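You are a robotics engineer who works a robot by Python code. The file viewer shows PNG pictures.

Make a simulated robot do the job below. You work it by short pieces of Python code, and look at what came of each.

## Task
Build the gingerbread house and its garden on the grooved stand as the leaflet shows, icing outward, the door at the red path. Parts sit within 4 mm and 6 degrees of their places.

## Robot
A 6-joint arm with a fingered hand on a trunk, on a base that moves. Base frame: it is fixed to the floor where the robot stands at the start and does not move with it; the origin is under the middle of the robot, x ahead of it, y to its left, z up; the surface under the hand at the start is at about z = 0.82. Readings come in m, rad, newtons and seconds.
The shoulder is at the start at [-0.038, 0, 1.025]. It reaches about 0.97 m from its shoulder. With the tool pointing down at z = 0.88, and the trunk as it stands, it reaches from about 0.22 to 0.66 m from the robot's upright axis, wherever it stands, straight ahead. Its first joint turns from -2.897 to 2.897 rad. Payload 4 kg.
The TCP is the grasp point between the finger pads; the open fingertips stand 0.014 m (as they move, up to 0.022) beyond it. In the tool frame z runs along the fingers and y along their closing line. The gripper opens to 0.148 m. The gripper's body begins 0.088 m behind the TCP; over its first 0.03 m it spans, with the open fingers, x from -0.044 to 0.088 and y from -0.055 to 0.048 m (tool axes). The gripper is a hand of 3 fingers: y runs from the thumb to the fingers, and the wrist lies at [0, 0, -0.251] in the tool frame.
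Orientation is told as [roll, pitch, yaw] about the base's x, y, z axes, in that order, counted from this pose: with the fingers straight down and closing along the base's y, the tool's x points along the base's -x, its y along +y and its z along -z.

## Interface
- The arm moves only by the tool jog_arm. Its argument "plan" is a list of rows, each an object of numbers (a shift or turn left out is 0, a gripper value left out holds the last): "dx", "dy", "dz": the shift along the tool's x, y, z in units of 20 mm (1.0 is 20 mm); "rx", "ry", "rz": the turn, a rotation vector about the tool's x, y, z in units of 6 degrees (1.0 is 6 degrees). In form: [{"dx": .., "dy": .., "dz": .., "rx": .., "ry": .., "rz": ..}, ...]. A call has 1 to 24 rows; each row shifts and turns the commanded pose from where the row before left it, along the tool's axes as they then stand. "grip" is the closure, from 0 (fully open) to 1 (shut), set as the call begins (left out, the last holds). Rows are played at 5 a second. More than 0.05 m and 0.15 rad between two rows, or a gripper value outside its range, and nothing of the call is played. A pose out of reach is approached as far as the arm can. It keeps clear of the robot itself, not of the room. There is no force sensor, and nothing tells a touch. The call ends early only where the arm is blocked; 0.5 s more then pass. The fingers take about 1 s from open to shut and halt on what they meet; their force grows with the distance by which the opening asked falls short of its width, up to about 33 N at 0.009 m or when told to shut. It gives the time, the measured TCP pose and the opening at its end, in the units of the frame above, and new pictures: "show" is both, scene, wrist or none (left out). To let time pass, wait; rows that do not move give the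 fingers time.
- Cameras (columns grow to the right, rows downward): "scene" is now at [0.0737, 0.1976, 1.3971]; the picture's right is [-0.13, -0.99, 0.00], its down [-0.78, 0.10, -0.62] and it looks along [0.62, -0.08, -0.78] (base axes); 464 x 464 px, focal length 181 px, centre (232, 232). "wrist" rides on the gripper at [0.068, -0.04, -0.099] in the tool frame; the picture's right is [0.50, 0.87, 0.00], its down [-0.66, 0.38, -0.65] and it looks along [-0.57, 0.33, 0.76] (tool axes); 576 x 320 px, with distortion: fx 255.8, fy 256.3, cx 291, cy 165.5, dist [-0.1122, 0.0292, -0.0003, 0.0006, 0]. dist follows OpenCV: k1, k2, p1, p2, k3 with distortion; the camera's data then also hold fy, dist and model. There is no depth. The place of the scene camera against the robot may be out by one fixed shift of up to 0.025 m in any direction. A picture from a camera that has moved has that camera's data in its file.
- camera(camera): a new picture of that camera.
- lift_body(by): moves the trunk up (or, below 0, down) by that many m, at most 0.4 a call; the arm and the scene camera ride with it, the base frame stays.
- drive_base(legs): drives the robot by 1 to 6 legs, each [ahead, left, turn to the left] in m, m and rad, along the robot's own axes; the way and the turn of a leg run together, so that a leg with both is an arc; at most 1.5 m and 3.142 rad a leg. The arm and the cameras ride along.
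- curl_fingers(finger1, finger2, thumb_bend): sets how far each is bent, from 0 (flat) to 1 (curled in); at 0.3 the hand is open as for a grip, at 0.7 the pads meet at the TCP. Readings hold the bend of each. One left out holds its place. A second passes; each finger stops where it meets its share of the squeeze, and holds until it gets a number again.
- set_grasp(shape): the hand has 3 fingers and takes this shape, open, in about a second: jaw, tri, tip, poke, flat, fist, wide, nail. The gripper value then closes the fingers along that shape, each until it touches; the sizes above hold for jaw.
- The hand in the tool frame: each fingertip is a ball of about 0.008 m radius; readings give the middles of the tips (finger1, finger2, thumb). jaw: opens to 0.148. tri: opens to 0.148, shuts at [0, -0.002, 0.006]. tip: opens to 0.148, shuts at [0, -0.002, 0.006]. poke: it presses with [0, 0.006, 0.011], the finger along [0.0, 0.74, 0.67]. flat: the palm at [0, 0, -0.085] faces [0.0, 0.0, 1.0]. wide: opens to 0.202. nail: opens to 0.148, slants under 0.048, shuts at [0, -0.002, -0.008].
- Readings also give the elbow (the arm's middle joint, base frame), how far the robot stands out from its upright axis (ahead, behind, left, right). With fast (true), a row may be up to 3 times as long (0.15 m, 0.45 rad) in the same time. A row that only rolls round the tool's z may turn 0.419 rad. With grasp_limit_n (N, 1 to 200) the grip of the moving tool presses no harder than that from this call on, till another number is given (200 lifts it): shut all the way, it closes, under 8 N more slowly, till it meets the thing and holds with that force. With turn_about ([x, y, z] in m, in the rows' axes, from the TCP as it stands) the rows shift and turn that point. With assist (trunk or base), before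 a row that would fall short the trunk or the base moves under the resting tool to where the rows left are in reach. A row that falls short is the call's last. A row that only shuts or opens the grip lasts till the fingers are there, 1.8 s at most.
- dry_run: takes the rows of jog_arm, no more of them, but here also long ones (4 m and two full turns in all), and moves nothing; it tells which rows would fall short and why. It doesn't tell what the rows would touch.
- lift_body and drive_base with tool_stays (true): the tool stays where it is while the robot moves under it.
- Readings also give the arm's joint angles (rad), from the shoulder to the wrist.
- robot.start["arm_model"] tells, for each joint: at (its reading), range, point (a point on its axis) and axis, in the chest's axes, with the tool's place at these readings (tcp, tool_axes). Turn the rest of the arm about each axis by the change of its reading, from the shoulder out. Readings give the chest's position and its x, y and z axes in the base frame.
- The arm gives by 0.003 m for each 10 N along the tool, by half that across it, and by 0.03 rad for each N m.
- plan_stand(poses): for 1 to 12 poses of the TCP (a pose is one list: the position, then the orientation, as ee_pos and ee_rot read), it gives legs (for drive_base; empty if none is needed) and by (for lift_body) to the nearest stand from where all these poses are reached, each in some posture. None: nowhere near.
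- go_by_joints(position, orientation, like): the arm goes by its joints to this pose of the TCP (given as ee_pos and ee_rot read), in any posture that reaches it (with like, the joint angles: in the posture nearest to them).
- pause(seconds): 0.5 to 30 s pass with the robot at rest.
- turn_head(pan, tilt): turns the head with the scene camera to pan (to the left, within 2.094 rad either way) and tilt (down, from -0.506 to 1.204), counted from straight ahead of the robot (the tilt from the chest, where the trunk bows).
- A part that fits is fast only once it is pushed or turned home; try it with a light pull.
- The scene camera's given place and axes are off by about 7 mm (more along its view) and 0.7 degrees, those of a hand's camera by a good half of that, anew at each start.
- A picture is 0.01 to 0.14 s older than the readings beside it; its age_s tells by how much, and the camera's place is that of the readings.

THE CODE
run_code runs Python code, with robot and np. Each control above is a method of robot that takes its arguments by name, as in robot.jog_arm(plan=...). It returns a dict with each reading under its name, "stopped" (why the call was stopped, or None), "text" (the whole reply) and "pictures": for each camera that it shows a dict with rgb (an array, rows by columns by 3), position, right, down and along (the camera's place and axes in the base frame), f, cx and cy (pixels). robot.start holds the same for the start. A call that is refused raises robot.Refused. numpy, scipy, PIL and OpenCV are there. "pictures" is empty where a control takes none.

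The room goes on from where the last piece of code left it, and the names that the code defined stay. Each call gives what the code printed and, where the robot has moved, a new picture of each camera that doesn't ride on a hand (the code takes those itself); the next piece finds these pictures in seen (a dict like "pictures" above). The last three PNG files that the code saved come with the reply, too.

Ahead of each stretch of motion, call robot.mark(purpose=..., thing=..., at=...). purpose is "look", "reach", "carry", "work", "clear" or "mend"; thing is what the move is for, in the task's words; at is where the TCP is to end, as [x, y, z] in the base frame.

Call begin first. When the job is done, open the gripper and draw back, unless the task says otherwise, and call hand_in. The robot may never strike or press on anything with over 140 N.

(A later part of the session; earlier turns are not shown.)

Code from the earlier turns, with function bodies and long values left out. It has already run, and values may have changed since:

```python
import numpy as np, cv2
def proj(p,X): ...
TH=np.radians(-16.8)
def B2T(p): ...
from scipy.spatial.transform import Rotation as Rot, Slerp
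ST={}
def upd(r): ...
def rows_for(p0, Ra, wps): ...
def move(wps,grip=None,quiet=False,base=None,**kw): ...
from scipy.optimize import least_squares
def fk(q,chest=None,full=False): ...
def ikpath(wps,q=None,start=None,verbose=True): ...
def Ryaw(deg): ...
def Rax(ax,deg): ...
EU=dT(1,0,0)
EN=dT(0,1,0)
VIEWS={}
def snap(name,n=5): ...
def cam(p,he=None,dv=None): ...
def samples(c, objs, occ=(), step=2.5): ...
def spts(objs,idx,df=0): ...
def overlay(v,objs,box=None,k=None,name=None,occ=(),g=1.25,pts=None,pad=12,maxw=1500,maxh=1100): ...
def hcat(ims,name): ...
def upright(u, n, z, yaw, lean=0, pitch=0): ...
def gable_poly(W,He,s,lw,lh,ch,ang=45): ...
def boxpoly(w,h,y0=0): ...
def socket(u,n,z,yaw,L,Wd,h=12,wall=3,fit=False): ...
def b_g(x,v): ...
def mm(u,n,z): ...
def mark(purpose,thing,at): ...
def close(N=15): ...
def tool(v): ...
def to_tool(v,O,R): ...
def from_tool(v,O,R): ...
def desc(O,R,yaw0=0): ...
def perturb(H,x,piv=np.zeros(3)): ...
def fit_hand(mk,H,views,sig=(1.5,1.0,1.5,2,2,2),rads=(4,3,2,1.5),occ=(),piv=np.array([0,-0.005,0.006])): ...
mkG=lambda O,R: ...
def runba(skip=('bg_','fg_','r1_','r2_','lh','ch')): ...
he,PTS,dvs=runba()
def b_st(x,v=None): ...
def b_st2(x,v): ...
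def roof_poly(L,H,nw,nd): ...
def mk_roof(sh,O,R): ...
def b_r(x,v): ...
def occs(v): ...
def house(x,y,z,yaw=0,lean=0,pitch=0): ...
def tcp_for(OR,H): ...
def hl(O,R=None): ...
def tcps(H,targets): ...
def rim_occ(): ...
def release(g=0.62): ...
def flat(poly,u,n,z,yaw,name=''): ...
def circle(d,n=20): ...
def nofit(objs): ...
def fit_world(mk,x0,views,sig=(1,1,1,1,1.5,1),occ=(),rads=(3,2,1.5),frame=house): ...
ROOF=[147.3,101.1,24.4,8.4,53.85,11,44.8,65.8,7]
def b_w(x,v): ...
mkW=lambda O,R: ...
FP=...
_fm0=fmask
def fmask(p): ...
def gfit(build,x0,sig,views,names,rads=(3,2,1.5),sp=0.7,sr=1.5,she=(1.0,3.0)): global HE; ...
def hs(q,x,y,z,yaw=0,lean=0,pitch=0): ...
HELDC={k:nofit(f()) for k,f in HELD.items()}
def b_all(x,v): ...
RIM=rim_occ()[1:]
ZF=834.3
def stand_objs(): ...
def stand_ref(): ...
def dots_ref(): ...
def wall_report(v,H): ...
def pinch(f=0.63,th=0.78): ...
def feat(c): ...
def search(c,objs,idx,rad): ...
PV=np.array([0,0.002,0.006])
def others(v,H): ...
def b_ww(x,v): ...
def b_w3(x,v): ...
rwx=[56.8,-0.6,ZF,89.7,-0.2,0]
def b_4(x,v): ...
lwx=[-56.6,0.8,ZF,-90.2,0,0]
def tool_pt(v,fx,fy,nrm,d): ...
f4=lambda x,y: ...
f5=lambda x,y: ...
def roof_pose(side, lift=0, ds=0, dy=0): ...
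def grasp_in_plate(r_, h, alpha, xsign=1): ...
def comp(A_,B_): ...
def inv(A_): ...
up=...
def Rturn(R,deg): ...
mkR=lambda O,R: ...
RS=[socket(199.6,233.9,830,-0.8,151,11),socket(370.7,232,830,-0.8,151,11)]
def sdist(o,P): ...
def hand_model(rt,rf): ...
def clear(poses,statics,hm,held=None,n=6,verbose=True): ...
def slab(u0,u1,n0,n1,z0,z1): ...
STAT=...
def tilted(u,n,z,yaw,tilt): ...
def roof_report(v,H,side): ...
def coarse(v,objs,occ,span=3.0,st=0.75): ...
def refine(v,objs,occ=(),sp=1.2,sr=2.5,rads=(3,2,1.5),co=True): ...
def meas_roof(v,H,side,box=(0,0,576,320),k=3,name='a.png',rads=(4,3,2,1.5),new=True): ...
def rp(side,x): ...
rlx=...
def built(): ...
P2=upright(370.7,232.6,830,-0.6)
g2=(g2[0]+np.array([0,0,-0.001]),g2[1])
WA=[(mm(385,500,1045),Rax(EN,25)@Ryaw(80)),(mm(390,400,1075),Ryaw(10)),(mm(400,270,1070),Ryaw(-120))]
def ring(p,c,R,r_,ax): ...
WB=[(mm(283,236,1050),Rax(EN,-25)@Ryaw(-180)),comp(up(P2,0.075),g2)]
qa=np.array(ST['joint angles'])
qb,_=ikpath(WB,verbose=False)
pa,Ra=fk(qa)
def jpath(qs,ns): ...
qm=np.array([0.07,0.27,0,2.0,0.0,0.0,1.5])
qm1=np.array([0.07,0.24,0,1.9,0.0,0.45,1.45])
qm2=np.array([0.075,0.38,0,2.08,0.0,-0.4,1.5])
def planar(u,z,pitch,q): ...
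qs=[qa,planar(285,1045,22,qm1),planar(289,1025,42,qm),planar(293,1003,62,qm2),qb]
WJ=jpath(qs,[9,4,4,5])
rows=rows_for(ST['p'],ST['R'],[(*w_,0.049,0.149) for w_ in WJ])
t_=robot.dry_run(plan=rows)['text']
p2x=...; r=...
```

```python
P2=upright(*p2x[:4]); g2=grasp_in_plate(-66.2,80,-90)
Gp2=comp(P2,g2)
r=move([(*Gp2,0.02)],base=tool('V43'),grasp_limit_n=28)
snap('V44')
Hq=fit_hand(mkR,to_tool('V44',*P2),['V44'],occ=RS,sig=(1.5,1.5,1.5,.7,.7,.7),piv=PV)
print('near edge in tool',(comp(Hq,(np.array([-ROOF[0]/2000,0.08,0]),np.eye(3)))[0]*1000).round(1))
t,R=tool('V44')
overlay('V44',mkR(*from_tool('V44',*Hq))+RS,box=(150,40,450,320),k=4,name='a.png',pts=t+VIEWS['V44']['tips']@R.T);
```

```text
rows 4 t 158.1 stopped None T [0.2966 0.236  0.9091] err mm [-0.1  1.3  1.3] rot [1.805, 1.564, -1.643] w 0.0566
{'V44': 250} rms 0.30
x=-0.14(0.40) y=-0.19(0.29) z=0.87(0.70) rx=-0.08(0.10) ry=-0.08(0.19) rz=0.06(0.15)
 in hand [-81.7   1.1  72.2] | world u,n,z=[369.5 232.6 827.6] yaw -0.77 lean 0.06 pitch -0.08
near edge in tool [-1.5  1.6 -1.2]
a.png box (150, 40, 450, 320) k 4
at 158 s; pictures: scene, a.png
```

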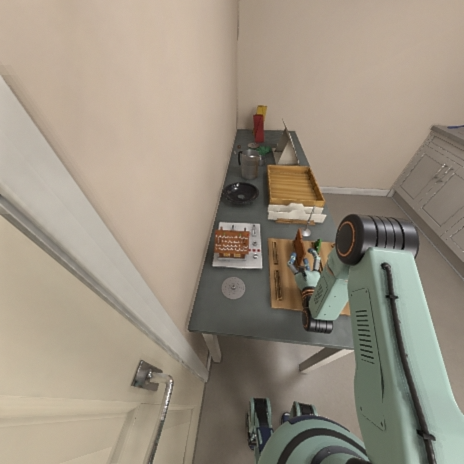

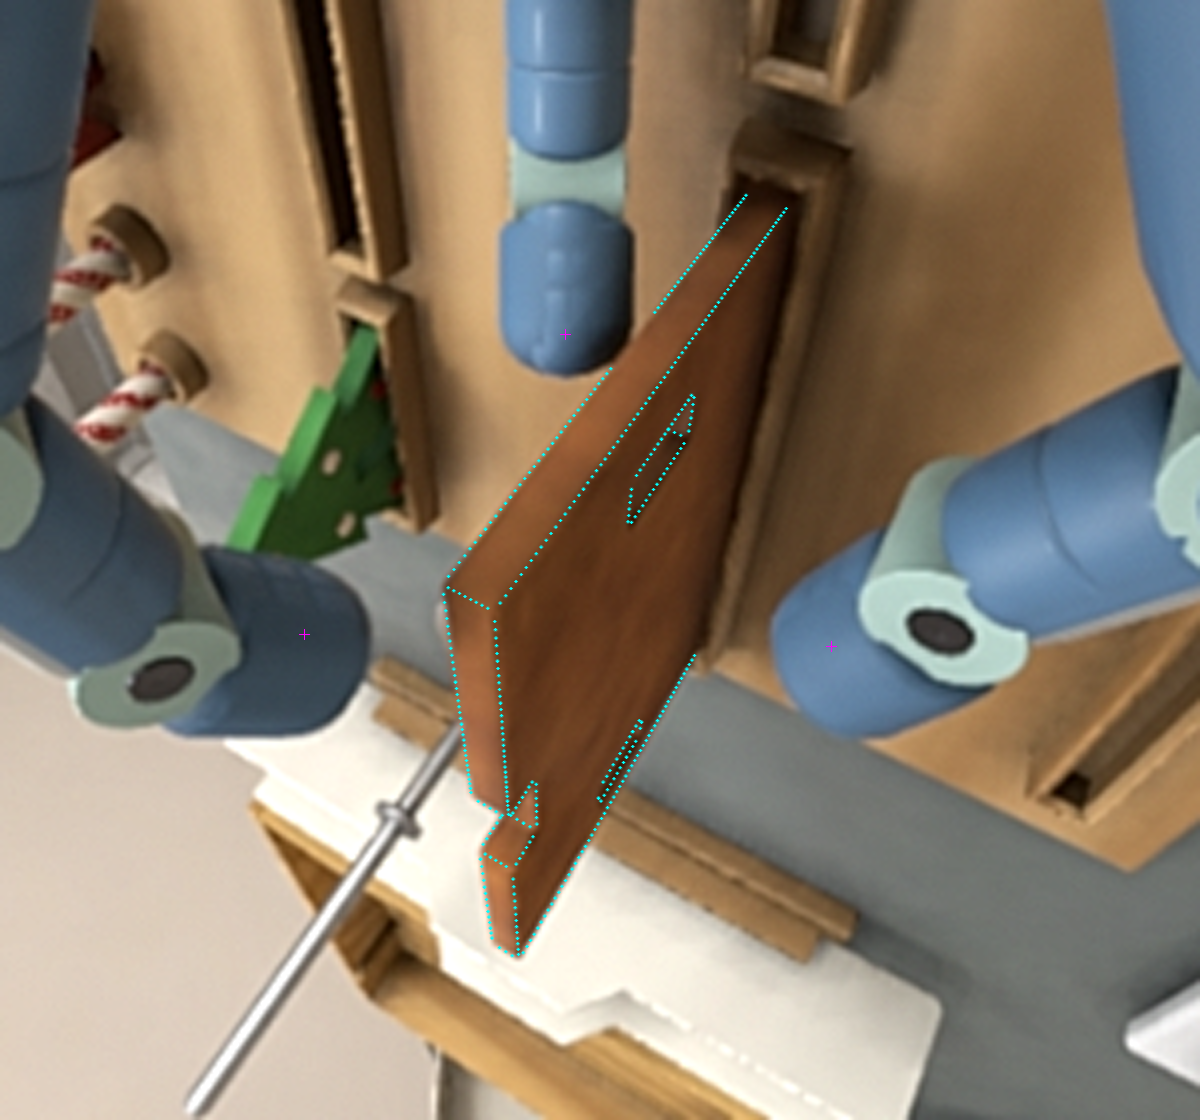

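```python
pinch(0.655,0.78); snap('V45')
Hq=fit_hand(mkR,Hq,['V45'],occ=RS,sig=(1,1.5,1,1.5,1,1.5),piv=PV)
def edge_in_tool(H): print('near edge in tool',(comp(H,(np.array([-ROOF[0]/2000,0.08,0]),np.eye(3)))[0]*1000).round(1),'tilt',np.degrees(Rot.from_matrix(H[1]@inv(g2)[1].T).as_rotvec()).round(2))
edge_in_tool(Hq)
mark('carry','the right roof plate',comp(roof_pose(1,0),g2)[0])
r=move([(ST['p']+[0,0,0.02],None,0.008),(ST['p']+[0,0,0.04],None,0.02)])
snap('V46'); print(r['fingertips'])
Hq=fit_hand(mkR,Hq,['V46'],sig=(1.5,1.5,1.5,3,3,3),rads=(8,5,3,2,1.5),piv=PV); edge_in_tool(Hq)
hcat([overlay('V45',mkR(*from_tool('V45',*Hq))+RS,box=(190,40,420,320),k=3),overlay('V46',mkR(*from_tool('V46',*Hq)),box=(190,40,420,320),k=3)],'a.png')
```

```text
pinch: w 0.0104 [0.62, 0.62, 0.72] [[0.0173, 0.0145, 0.0069], [-0.0168, 0.0137, 0.0068], [0.0002, -0.0038, 0.0044]] None
{'V45': 205} rms 0.35
x=-0.19(0.42) y=2.40(0.35) z=-0.00(0.83) rx=0.38(0.12) ry=-0.01(0.22) rz=1.65(0.20)
 in hand [-81.8   0.7  72.2] | world u,n,z=[369.2 233.  827.6] yaw -0.49 lean 1.78 pitch -0.16
near edge in tool [-1.7  4.  -1.3] tilt [ 0.33 -0.15  2.07]
rows 4 t 160.7 stopped None T [0.2971 0.2354 0.9495] err mm [ 0.4 -0.8  0.1] rot [1.161, 1.564, -2.284] w 0.0098
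[[0.0165, 0.0125, 0.0065], [-0.017, 0.011, 0.007], [-0.0007, -0.0051, 0.0049]]
{'V46': 241} rms 0.31
x=-0.75(0.32) y=-0.82(0.24) z=1.54(0.53) rx=2.11(0.09) ry=-1.21(0.25) rz=-0.07(0.13)
 in hand [-84.   -2.4  71.9] | world u,n,z=[369.  235.7 864.5] yaw 1.71 lean 1.70 pitch -1.53
near edge in tool [-2.3  3.4  0.3] tilt [ 2.42 -1.4   2.  ]
at 161 s; pictures: scene, a.png
```

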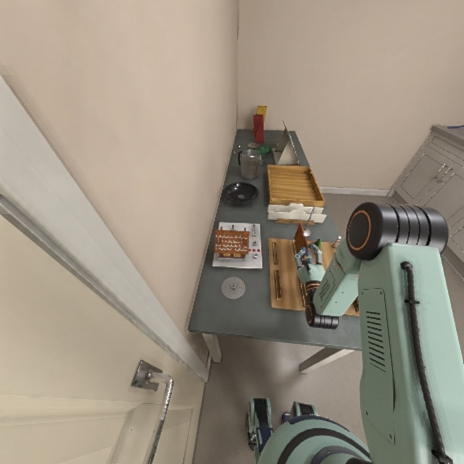

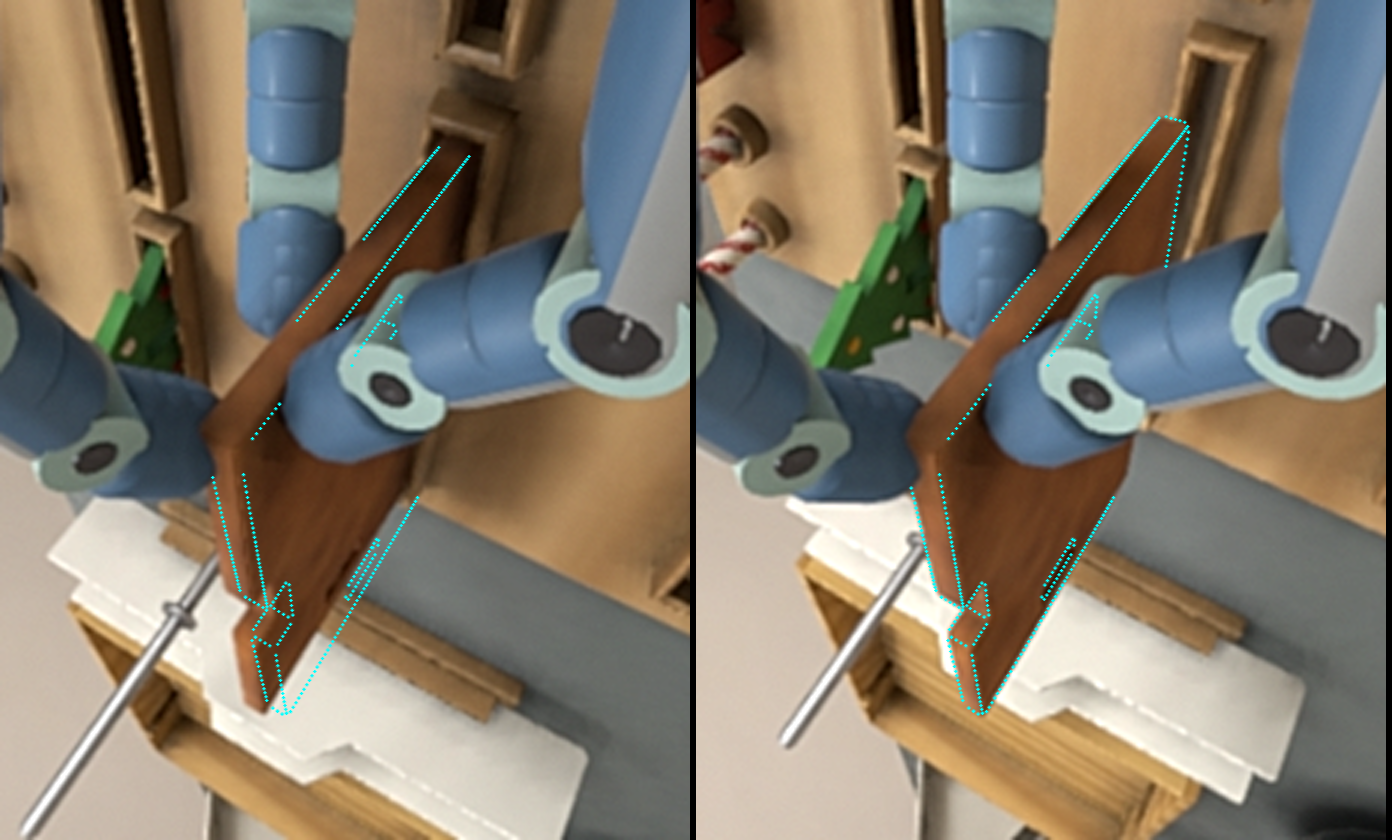

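```python
r=upd(robot.drive_base(legs=[[0.112,0.003,0]])); print(r['stopped'],B2T(r['robot x, y, heading'][:2]),np.degrees(r['robot x, y, heading'][2]-TH),B2T(ST['p']),r['fingertips'])
snap('V47',3)
Hq=fit_hand(mkR,Hq,['V47'],sig=(1.5,1.5,1.5,3,3,3),rads=(6,4,3,2,1.5),piv=PV); edge_in_tool(Hq)
WC=[tcp_for(tilted(500,370,905,45,18),Hq),tcp_for(roof_pose(1,50,5,-10),Hq),tcp_for(roof_pose(1,32,2,0),Hq)]
ikpath(WC); STAT.pop('roof2',None)
clear([(ST['p'],ST['R'])]+WC,STAT,hand_model(5,21),(mkR,Hq),n=10)
overlay('V47',mkR(*from_tool('V47',*Hq)),box=(190,40,420,320),k=3,name='a.png');
```

```text
None [-0.13867211  0.27108959] 0.012336602666881805 [0.40825737 0.23826879 0.9503    ] [[0.0165, 0.0125, 0.0065], [-0.017, 0.011, 0.007], [-0.0007, -0.0051, 0.0049]]
{'V47': 242} rms 0.30
x=-0.31(0.30) y=0.06(0.24) z=0.06(0.49) rx=0.05(0.08) ry=0.32(0.26) rz=-0.11(0.14)
 in hand [-83.9  -2.3  72.4] | world u,n,z=[481.2 239.  865. ] yaw 1.85 lean 1.60 pitch -1.12
near edge in tool [-2.6  3.5  0.4] tilt [ 2.47 -1.08  1.88]
[0.427 0.338 0.982] q [ 0.24  0.83  2.02 -0.99 -1.54  1.38] err 0.0000 margin 0.30
[0.419 0.452 0.992] q [ 0.11  1.03  1.36 -1.64 -1.69  1.37] err 0.0000 margin 0.32
[0.408 0.461 0.977] q [ 0.1   1.04  1.4  -1.63 -1.68  1.32] err 0.0000 margin 0.33
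0 {'hand': (np.float64(51.0), 'wrist', 'table'), 'held': (np.float64(33.8), '', 'table')}
1 {'hand': (np.float64(32.0), 'thumb', 'rl'), 'held': (np.float64(35.4), '', 'bg')}
2 {'hand': (np.float64(16.3), 'thumb', 'rl'), 'held': (np.float64(17.4), '', 'bg')}
a.png box (190, 40, 420, 320) k 3
at 162 s; pictures: scene, a.png
```

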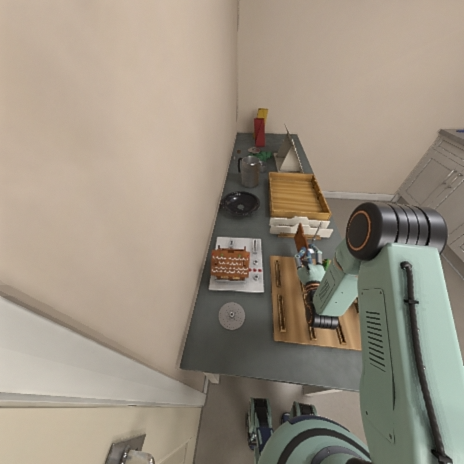

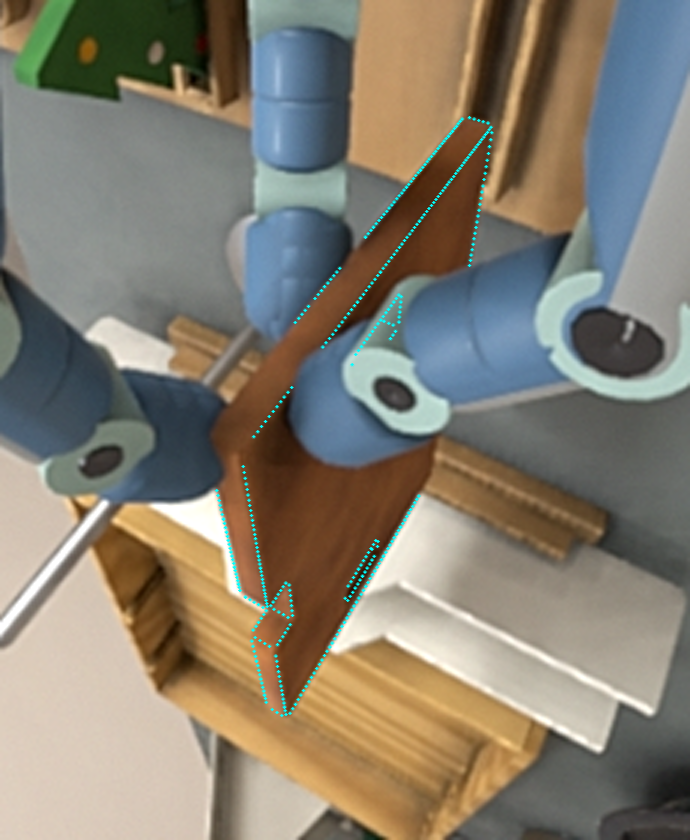

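```python
r=move([(*WC[0],0.03,0.11),(*tcp_for(roof_pose(1,45,4,-3),Hq),0.025,0.10)],base=tool('V47'))
Hq=meas_roof('V48',Hq,1,rads=(12,8,5,3,2,1.5)); edge_in_tool(Hq)
```

```text
rows 18 t 166.5 stopped None T [0.4158 0.4593 0.9881] err mm [-0.   0.9  0.3] rot [1.629, 0.753, -0.245] w 0.0093
{'V48': 249} rms 0.27
x=0.02(0.26) y=-0.32(0.21) z=0.56(0.36) rx=4.93(0.08) ry=-1.21(0.17) rz=0.72(0.13)
 in hand [-85.2  -9.3  70.5] | world u,n,z=[472.2 533.7 924.9] yaw 93.93 lean -43.99 pitch -4.27
{'V48': 488} rms 0.35
x=1.31(0.32) y=-0.46(0.49) z=-0.10(0.21) rx=4.25(1.51) ry=-5.54(1.50) rz=-1.36(1.55)
rot [ 0.64  4.65 -1.29]  | back slot: along ridge(+back) -1.9, up slope -1.0, lift 35.7 | front slot: along ridge(+back) -1.5, up slope 1.4, lift 44.5
[[0.0155, 0.0125, 0.0063], [-0.0168, 0.0115, 0.0072], [-0.0001, -0.0059, 0.0043]]
a.png box (0, 0, 576, 320) k 3
near edge in tool [-2.5  3.6  1.1] tilt [ 7.39 -2.35  2.59]
at 166 s; pictures: scene, a.png
```

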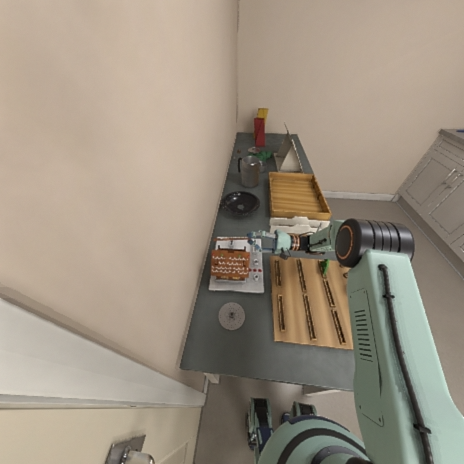

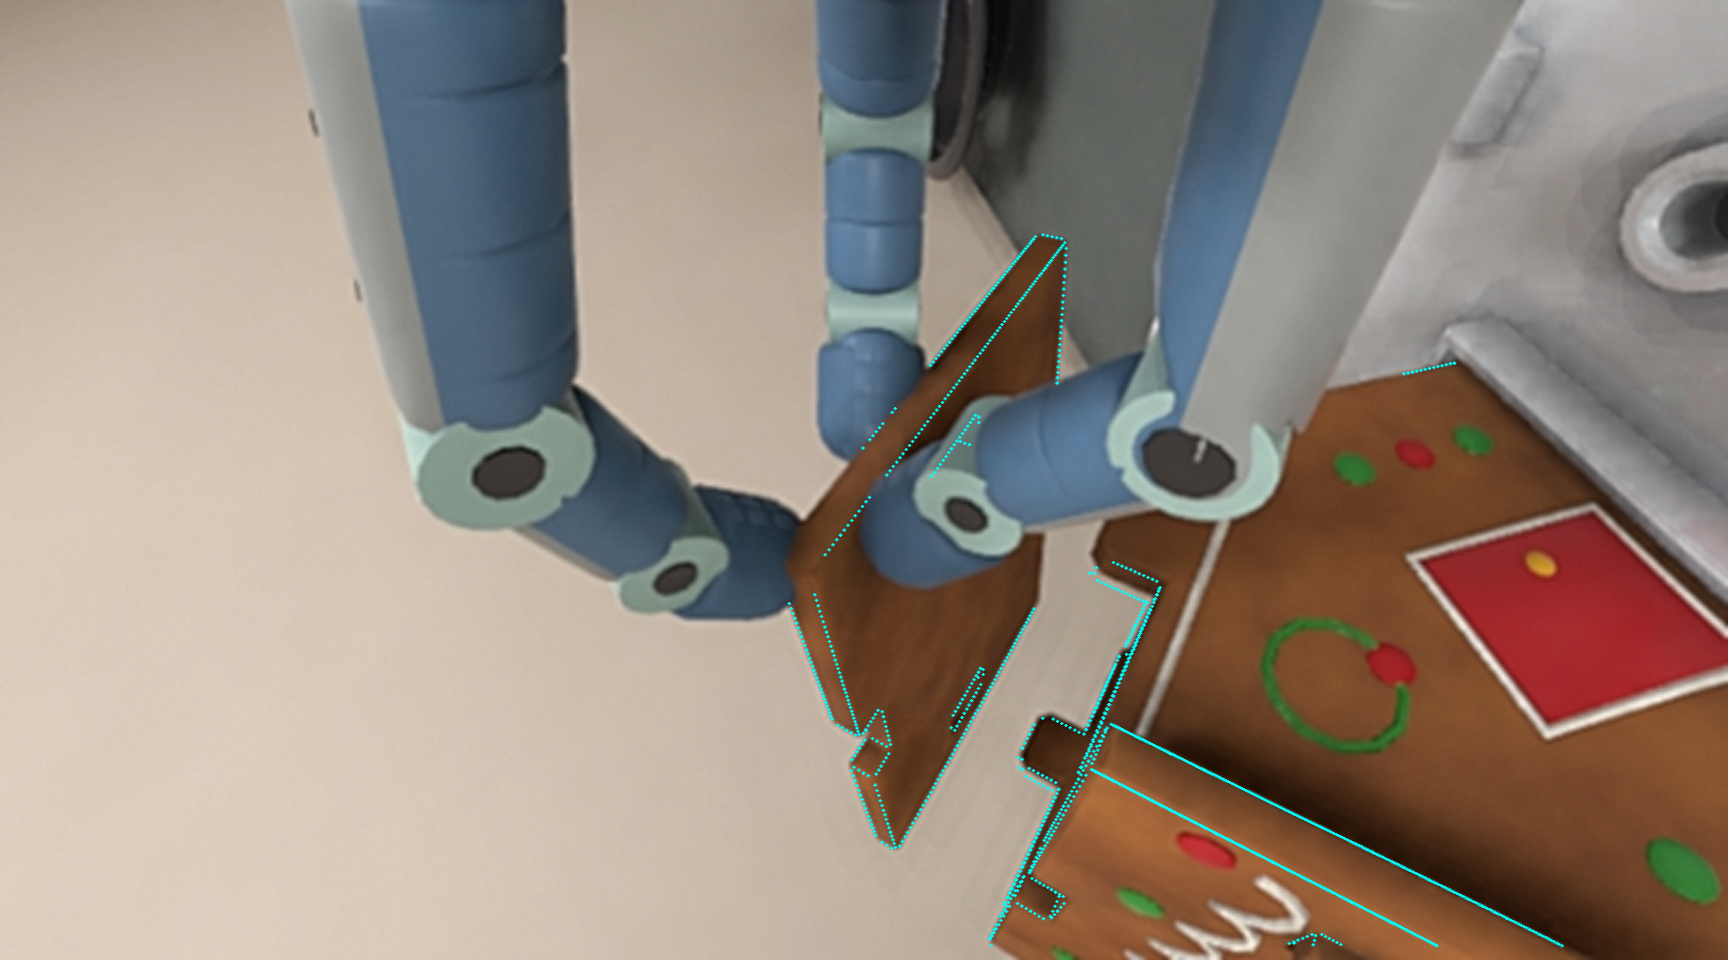

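```python
FP['pinch']=[[(280,0),(570,0),(582,385),(670,460),(695,485),(760,488),(805,520),(792,590),(760,618),(640,615),(610,582),(520,532),(450,518),(412,465),(398,420)],[(812,0),(944,0),(922,345),(927,375),(855,464),(815,430)],[(1210,0),(1522,0),(1302,425),(1282,472),(1245,515),(1160,518),(1025,535),(1015,557),(925,592),(878,577),(858,520),(878,473),(945,433),(980,398),(1010,393),(1140,353),(1153,320)]]
def fmask(p):
    if 'fm3' not in p:
        p.pop('fm',None); m=_fm0(p)[::-1,::-1].astype('uint8').copy(); ty=p['tips'][2][1]
        key='pinch' if ty>-0.009 else 'closed' if ty>-0.02 else 'open' if ty>-0.05 else None
        if key:
            m2=np.zeros_like(m)
            for pl in FP[key]: cv2.fillPoly(m2,[(np.array(pl)/3).round().astype('i4')],1)
            hsv=cv2.cvtColor(p['rgb'][::-1,::-1].copy(),cv2.COLOR_RGB2HSV).astype(int)
            blue=cv2.morphologyEx(((hsv[...,0]>95)&(hsv[...,0]<118)&(hsv[...,1]>70)).astype('uint8'),cv2.MORPH_OPEN,np.ones((3,3),'uint8'))
            m=cv2.dilate(m2|blue,np.ones((3,3),'uint8'))
        p['fm']=m[::-1,::-1]>0; p['fm3']=1
    return p['fm']
# decorations of the front gable, in its own frame, from the rack views
def blob(v,X,col,rad=7):
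    c=cam(VIEWS[v]); q=proj(c,X)[0]; x0,y0=int(round(q[0])),int(round(q[1]))
    if not(rad<x0<575-rad and rad<y0<319-rad): return None
    a=c['rgb'][y0-rad:y0+rad+1,x0-rad:x0+rad+1].astype(float); S=a.sum(2)+30
    w_=(a[...,1]-a[...,0])/S+0.12 if col=='g' else (a[...,0]-2.3*a[...,1])/S
    w_=np.clip(w_/max(w_.max(),1e-6)-0.4,0,0.3); n,lab=cv2.connectedComponents((w_>0).astype('uint8'))
    if n<2: return None
    yy,xx=np.mgrid[-rad:rad+1,-rad:rad+1]; cs=[(np.sum(w_*(lab==k)*xx)/np.sum(w_*(lab==k)),np.sum(w_*(lab==k)*yy)/np.sum(w_*(lab==k))) for k in range(1,n)]
    cx,cy=min(cs,key=lambda t:t[0]**2+t[1]**2); return np.array([x0+cx,y0+cy])
FG0=upright(369.5,332.3,830,-0.7)
for k in ('fg_g1','fg_r1','fg_g2','fg_g3','fg_r2','fg_g4','fg_iceT'): print(k,(FG0[1].T@(PTS[k]-FG0[0])*1000).round(1),end=' ')
print()
def b_h(x,v):
    return mkG(*house(x[0],x[1],ZF,x[2],x[3]))+mkG(*house(x[4],x[5],ZF,180+x[6],x[7]))+mkR(*rp(-1,x[8:14]))+nofit(mkW(*house(*rwx))+mkW(*house(*lwx)))+RIM+HELDC.get(v,[])
HELDC['V48']=nofit(mkR(*from_tool('V48',*Hq)))
hx0=[-0.35,-54.6,0,0,1.1,54.8,-0.15,0,*rlx]
hx,_,dvh=gfit(b_h,hx0,[.7,.4,.3,.6]*2+[1,.7,.4,.4,.4,.4],['V40','V41','V48'],'fx fy fyaw flean bx by byaw blean dy ds lift rx ry rz'.split(),rads=(5,3,2,1.5),sp=1.2,sr=3,she=(0.01,0.01))
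VIEWS['V48']['dv']=dvh['V48']; roof_report('V48',Hq,1)
overlay('V48',b_h(hx,'V48')[:-1]+mkR(*from_tool('V48',*Hq)),box=(250,60,576,320),k=5,name='a.png');
```

```text
fg_g1 [-38.8  59.4   4.6] fg_r1 [-37.8  43.8   4.1] fg_g2 [-38.   29.2   4.2] fg_g3 [37.  60.1  5.1] fg_r2 [37.8 44.9  5.3] fg_g4 [37.8 30.6  5.1] fg_iceT [  0.2 124.3   4.8] 
rms 0.25 fx=0.15(0.37) fy=-54.56(0.36) fyaw=-0.06(0.23) flean=-0.30(0.25) bx=1.16(0.35) by=54.69(0.38) byaw=-0.15(0.28) blean=-0.38(0.37) dy=1.18(0.49) ds=-0.42(0.25) lift=-0.06(0.25) rx=0.29(0.18) ry=-0.36(0.14) rz=-0.38(0.14)
he [ 2.7  -0.39  0.29 -2.92  7.18 -3.05] [0.01 0.01 0.01 0.01 0.01 0.01]
V40 565 [-0.7 -0.3  1.5 -1.8  0.6  2.3] | V41 253 [-0.7  0.9  0.2  0.3 -0.2 -0. ] | V48 402 [ 0.6 -0.9  0.5  2.9 -4.6 -2.5] | 
rot [ 0.67  4.67 -1.4 ]  | back slot: along ridge(+back) -2.6, up slope -0.4, lift 35.7 | front slot: along ridge(+back) -2.2, up slope 2.2, lift 44.5
a.png box (250, 60, 576, 320) k 5
at 166 s; pictures: a.png
```

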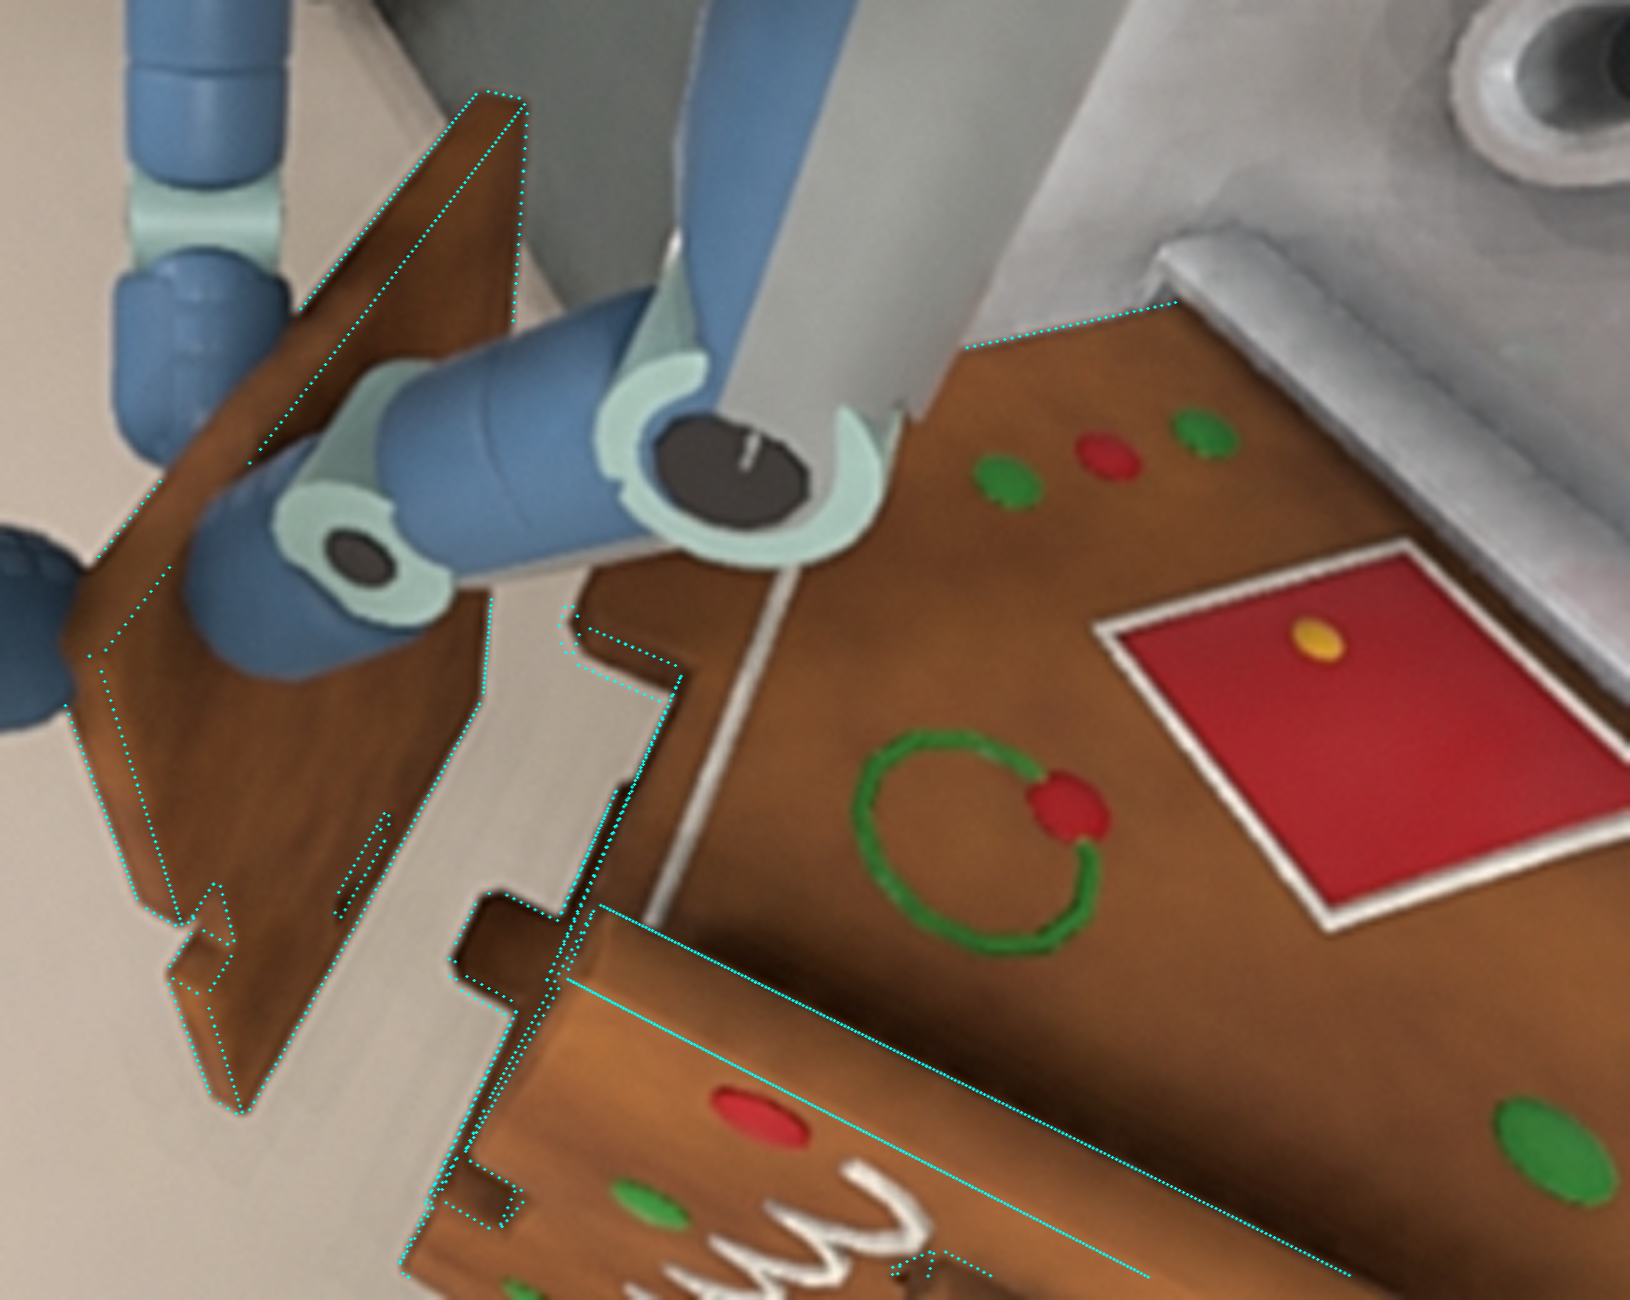

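```python
rlx=hx[8:14].copy(); fgx=[0.0,-54.6,ZF,0,-0.1,0]; bgx=[1.1,54.75,ZF,179.85,-0.1,0]
Hq=fit_hand(mkR,Hq,['V48'],sig=(1,1,1,1,1,1),rads=(2,1.5),piv=PV)
Wt=tcp_for(roof_pose(1,19,1.2,0),Hq)
clear([tool('V48'),Wt,tcp_for(roof_pose(1,3,0.5,0),Hq)],STAT,hand_model(5.9,20.5),(mkR,Hq),n=8)
r=move([(*Wt,0.006,0.02)],base=tool('V48'))
Hq=meas_roof('V49',Hq,1,box=(230,60,576,320),k=4,rads=(5,3,2,1.5)); edge_in_tool(Hq)
```

```text
{'V48': 248} rms 0.20
x=-0.06(0.25) y=0.03(0.19) z=0.05(0.36) rx=0.01(0.08) ry=0.04(0.17) rz=-0.02(0.12)
 in hand [-85.2  -9.2  70.6] | world u,n,z=[473.5 533.2 925.9] yaw 93.80 lean -44.24 pitch -4.04
0 {'hand': (np.float64(8.6), 'thumb', 'fg'), 'held': (np.float64(4.5), '', 'bg')}
1 {'hand': (np.float64(1.4), 'thumb', 'fg'), 'held': (np.float64(0.7), '', 'fg')}
rows 5 t 167.8 stopped None T [0.3983 0.4609 0.9677] err mm [-1.1  0.6  0.6] rot [1.729, 0.744, -0.22] w 0.0092
{'V49': 188} rms 0.18
x=-0.01(0.25) y=0.06(0.20) z=0.06(0.35) rx=0.21(0.13) ry=-0.19(0.17) rz=0.06(0.14)
 in hand [-85.4  -9.5  70.4] | world u,n,z=[456.7 535.8 910.5] yaw 91.44 lean -44.56 pitch -0.45
{'V49': 425} rms 0.29
x=0.74(0.20) y=-1.51(0.20) z=2.21(0.12) rx=-0.58(1.50) ry=-0.33(1.63) rz=-0.99(1.75)
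rot [ 0.41  0.32 -0.39]  | back slot: along ridge(+back) -1.6, up slope 2.1, lift 19.3 | front slot: along ridge(+back) -1.6, up slope 2.8, lift 19.9
[[0.0155, 0.0125, 0.0063], [-0.0168, 0.0115, 0.0072], [-0.0001, -0.0059, 0.0043]]
a.png box (230, 60, 576, 320) k 4
near edge in tool [-2.6  3.7  1.2] tilt [ 7.59 -2.51  2.63]
at 168 s; pictures: scene, a.png
```

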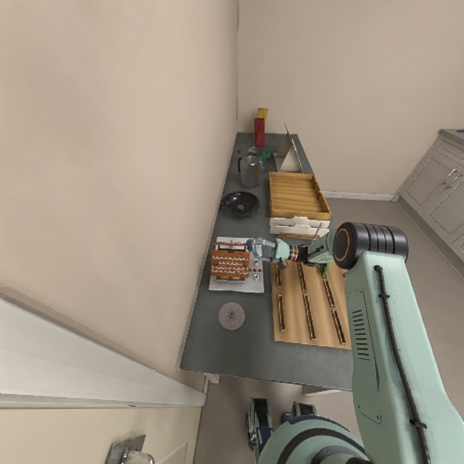

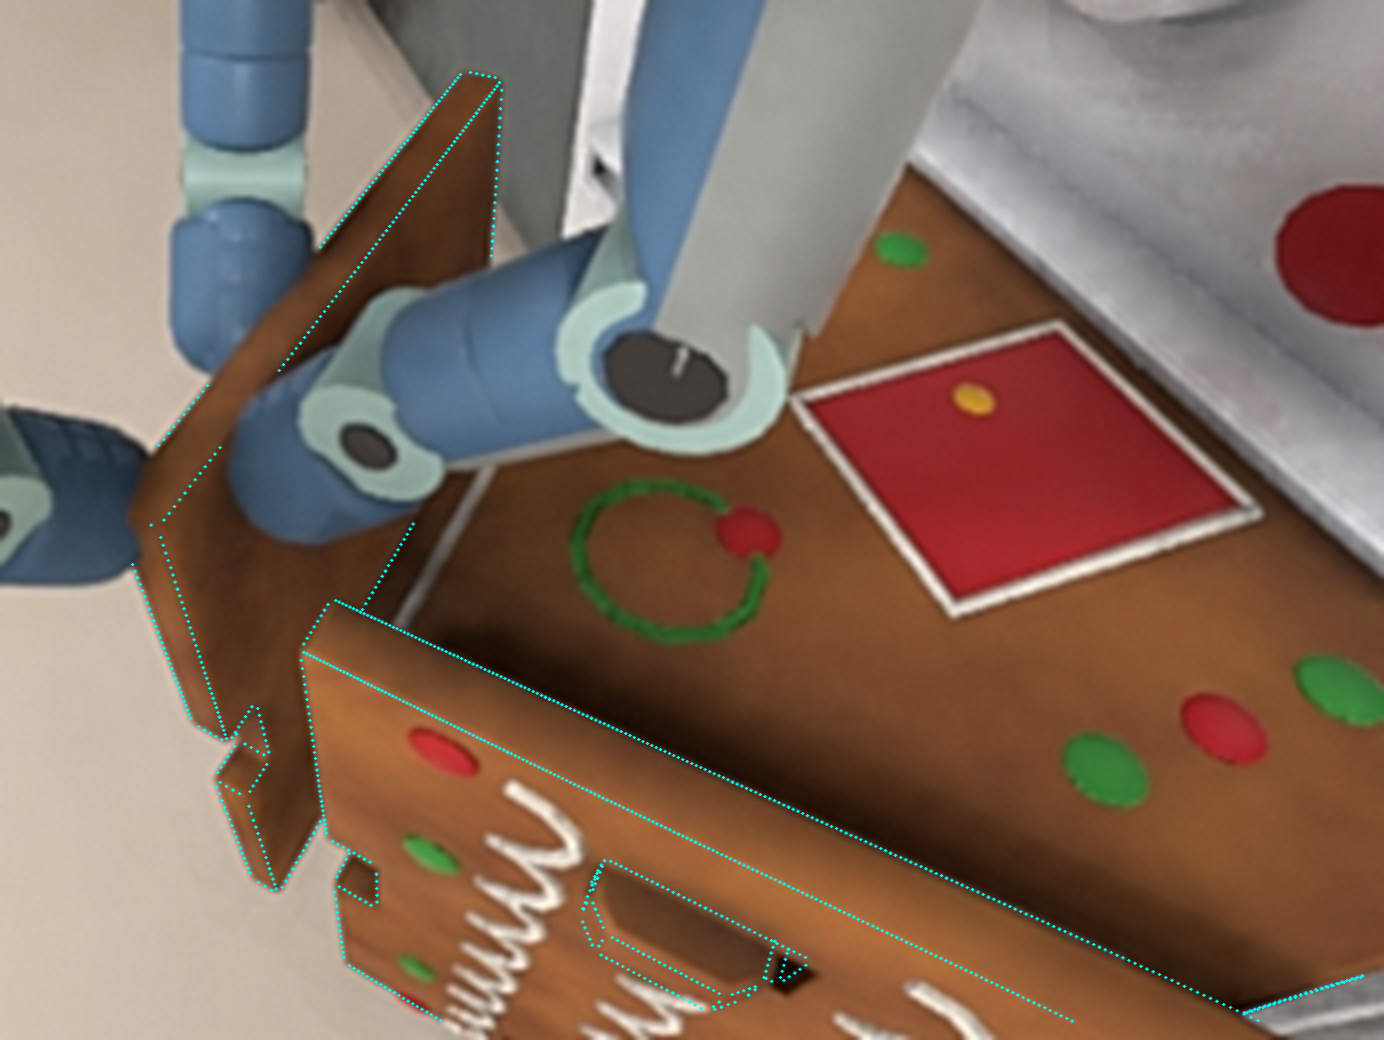

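```python
FGp=house(*fgx)
DEC={'g1':(-37.9,59.7,'g'),'r1':(-37.9,44.6,'r'),'g2':(-37.9,29.6,'g'),'g3':(37.9,59.7,'g'),'r2':(37.9,44.6,'r'),'g4':(37.9,29.6,'g')}
def decX(k,dh=0,sc=1,dn=0): r_,h,_=DEC[k]; return FGp[0]+FGp[1]@np.array([r_*sc,44.6+(h-44.6)*sc+dh,4.4+dn])/1000
obs={}
for v,ks in (('V48',['g3','r2','g4','g1']),('V49',['g4','g1','r1','g2'])):
    for k in ks:
        q=blob(v,decX(k),DEC[k][2],15)
        if q is not None: obs[v,k]=q; print(v,k,q.round(1),(q-proj(cam(VIEWS[v]),decX(k))[0]).round(1))
def pnp(v,dh=0):
    ks=[k for vv,k in obs if vv==v]
    f=lambda x:np.r_[np.concatenate([(proj(cam(VIEWS[v],None,x/1000),decX(k,dh))[0]-obs[v,k])/0.4 for k in ks]),x[:3]/3,x[3:]/2.5]
    s_=least_squares(f,np.zeros(6)); return s_.x,np.abs(s_.fun[:-6]).max()*0.4
for v in ('V48','V49'):
    keep=VIEWS[v]['dv'].copy(); x,e=pnp(v); print(v,'edges',(keep*1000).round(1),'sweets',x.round(1),'res %.1f'%e)
    VIEWS[v]['dv']=x/1000; roof_report(v,Hq,1); VIEWS[v]['dv']=keep
```

```text
V48 g3 [124. 163.] [-3.1  0.8]
V48 r2 [103.7 167.7] [-2.8  0.4]
V48 g4 [ 84.4 172.7] [-2.6  0.6]
V48 g1 [14.6 29.1] [-3.2  0.4]
V49 g4 [120.1 196.9] [-2.8  2.2]
V49 g1 [69.1 66.8] [-4.1  0.8]
V49 r1 [40.1 77. ] [-3.4  0.5]
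V48 edges [ 0.6 -0.9  0.5  2.9 -4.6 -2.5] sweets [ 1.1 -0.6  2.5 -0.3 -2.7  2.5] res 0.4
rot [ 0.77  5.23 -1.5 ]  | back slot: along ridge(+back) -2.1, up slope 0.5, lift 36.1 | front slot: along ridge(+back) -1.6, up slope 3.2, lift 46.0
V49 edges [ 0.7 -1.5  2.2 -0.6 -0.3 -1. ] sweets [ 1.5 -0.2  2.9 -0.3 -1.8  2.2] res 0.7
rot [ 0.33  0.42 -0.24]  | back slot: along ridge(+back) 0.0, up slope 2.7, lift 19.9 | front slot: along ridge(+back) 0.0, up slope 3.1, lift 20.7
at 168 s; pictures: none, as the robot has not moved
```

```python
x,e=pnp('V49'); VIEWS['V49']['dv']=(VIEWS['V49']['dv']+x/1000)/2; roof_report('V49',Hq,1)
r=move(tcps(Hq,[(roof_pose(1,16.5,1.3,0.1),0.003,0.02),(roof_pose(1,8,1.1,0.1),0.003,0.02)]),base=tool('V49'))
Hq0=Hq
Hq=meas_roof('V50',Hq,1,box=(230,60,576,320),k=4,rads=(6,4,3,2,1.5)); edge_in_tool(Hq)
```

```text
rot [ 0.37  0.37 -0.32]  | back slot: along ridge(+back) -0.8, up slope 2.4, lift 19.6 | front slot: along ridge(+back) -0.8, up slope 3.0, lift 20.3
rows 5 t 169.0 stopped None T [0.3922 0.4599 0.9587] err mm [ 0.3 -0.7 -0.5] rot [1.74, 0.734, -0.21] w 0.0092
{'V50': 135} rms 0.16
x=-0.04(0.28) y=0.03(0.22) z=0.03(0.40) rx=0.16(0.25) ry=-0.03(0.21) rz=0.04(0.15)
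 in hand [-85.5  -9.7  70.3] | world u,n,z=[450.5 535.5 900.9] yaw 91.48 lean -45.06 pitch -0.19
{'V50': 562} rms 0.34
x=1.42(0.12) y=1.04(0.13) z=2.57(0.06) rx=1.65(0.96) ry=3.49(1.20) rz=-0.49(1.31)
rot [ 0.15  0.13 -0.1 ]  | back slot: along ridge(+back) 0.7, up slope 0.4, lift 8.0 | front slot: along ridge(+back) 0.7, up slope 0.6, lift 8.3
[[0.0155, 0.0125, 0.0063], [-0.0168, 0.0115, 0.0072], [-0.0001, -0.0059, 0.0043]]
a.png box (230, 60, 576, 320) k 4
near edge in tool [-2.6  3.8  1.2] tilt [ 7.76 -2.54  2.67]
at 169 s; pictures: scene, a.png
```

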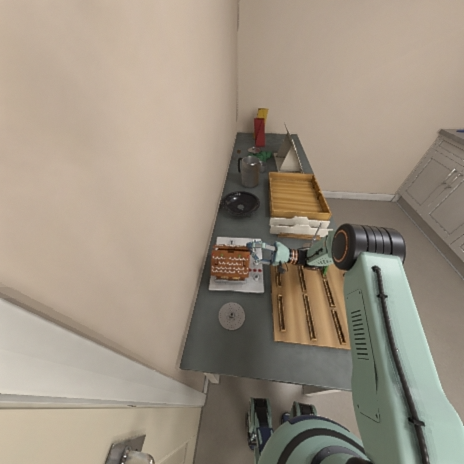

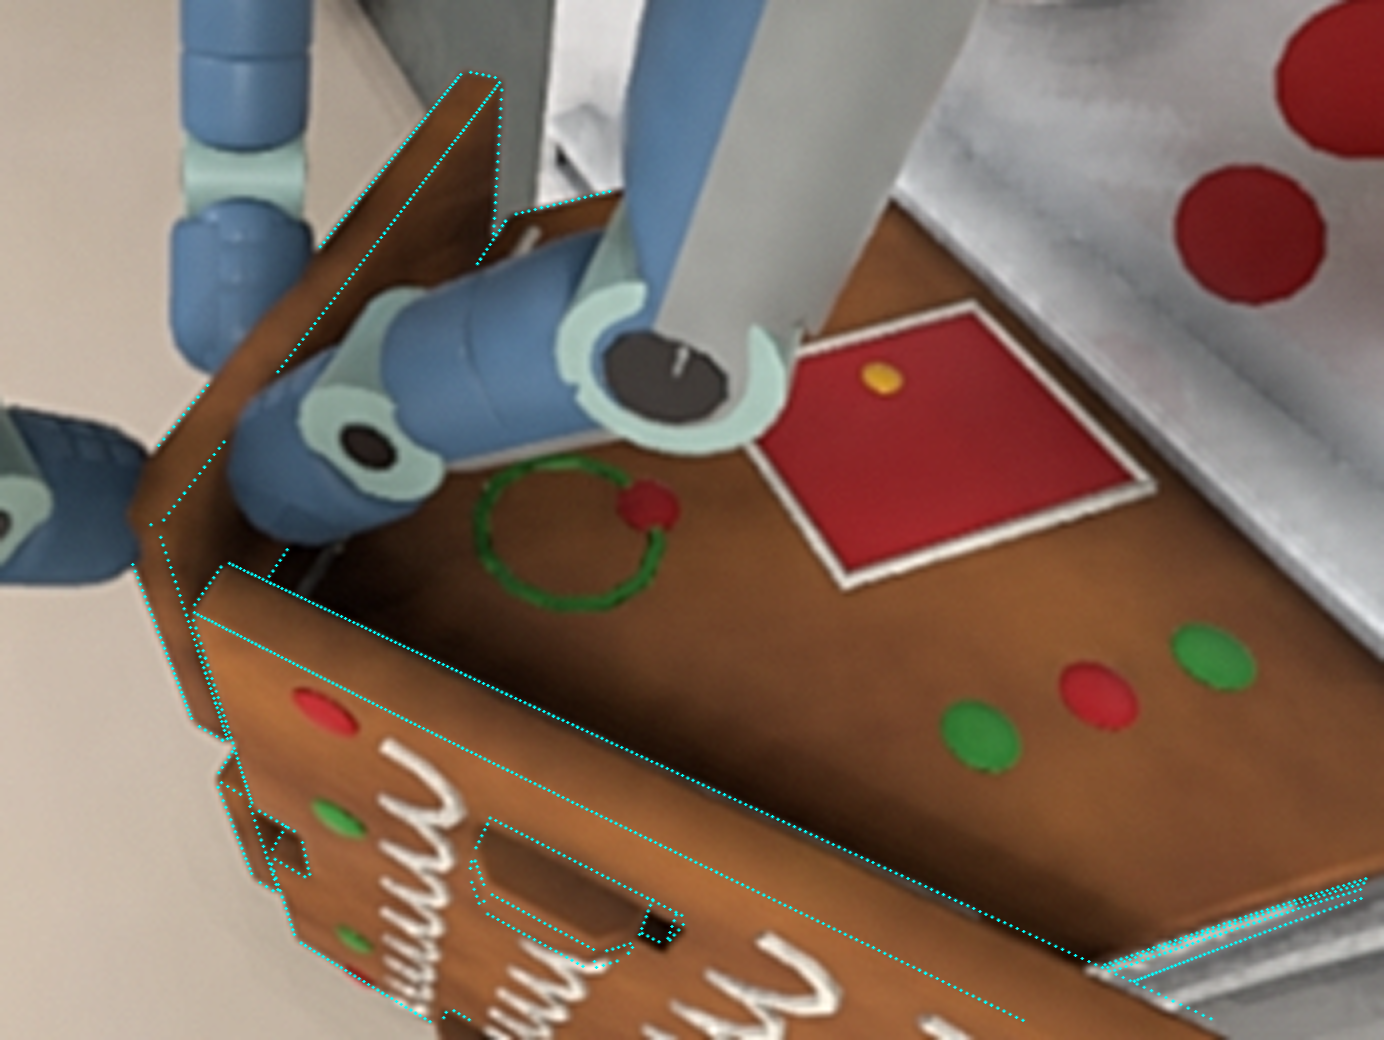

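```python
r=move(tcps(Hq,[(roof_pose(1,1.2,0,0.3),0.003,0.02)]),base=tool('V50'))
snap('V51'); print(r['fingertips'])
refine('V51',built(),occ=mkR(*from_tool('V51',*Hq))+rim_occ())
roof_report('V51',Hq,1)
overlay('V51',mkR(*from_tool('V51',*Hq))+built()+rim_occ(),box=(230,60,576,320),k=4,name='a.png');
```

```text
rows 3 t 169.9 stopped None T [0.3865 0.4595 0.9515] err mm [-1.5 -0.6 -2.1] rot [1.742, 0.734, -0.21] w 0.0092
[[0.0155, 0.0125, 0.0063], [-0.0168, 0.0115, 0.0072], [-0.0001, -0.0049, 0.0047]]
{'V51': 495} rms 0.41
x=1.73(0.18) y=0.93(0.22) z=1.24(0.11) rx=-0.23(1.50) ry=-0.91(1.44) rz=3.25(1.77)
rot [-0.01  0.34  0.12]  | back slot: along ridge(+back) -0.4, up slope -0.7, lift 0.7 | front slot: along ridge(+back) -0.4, up slope -0.9, lift 1.3
a.png box (230, 60, 576, 320) k 4
at 170 s; pictures: scene, a.png
```

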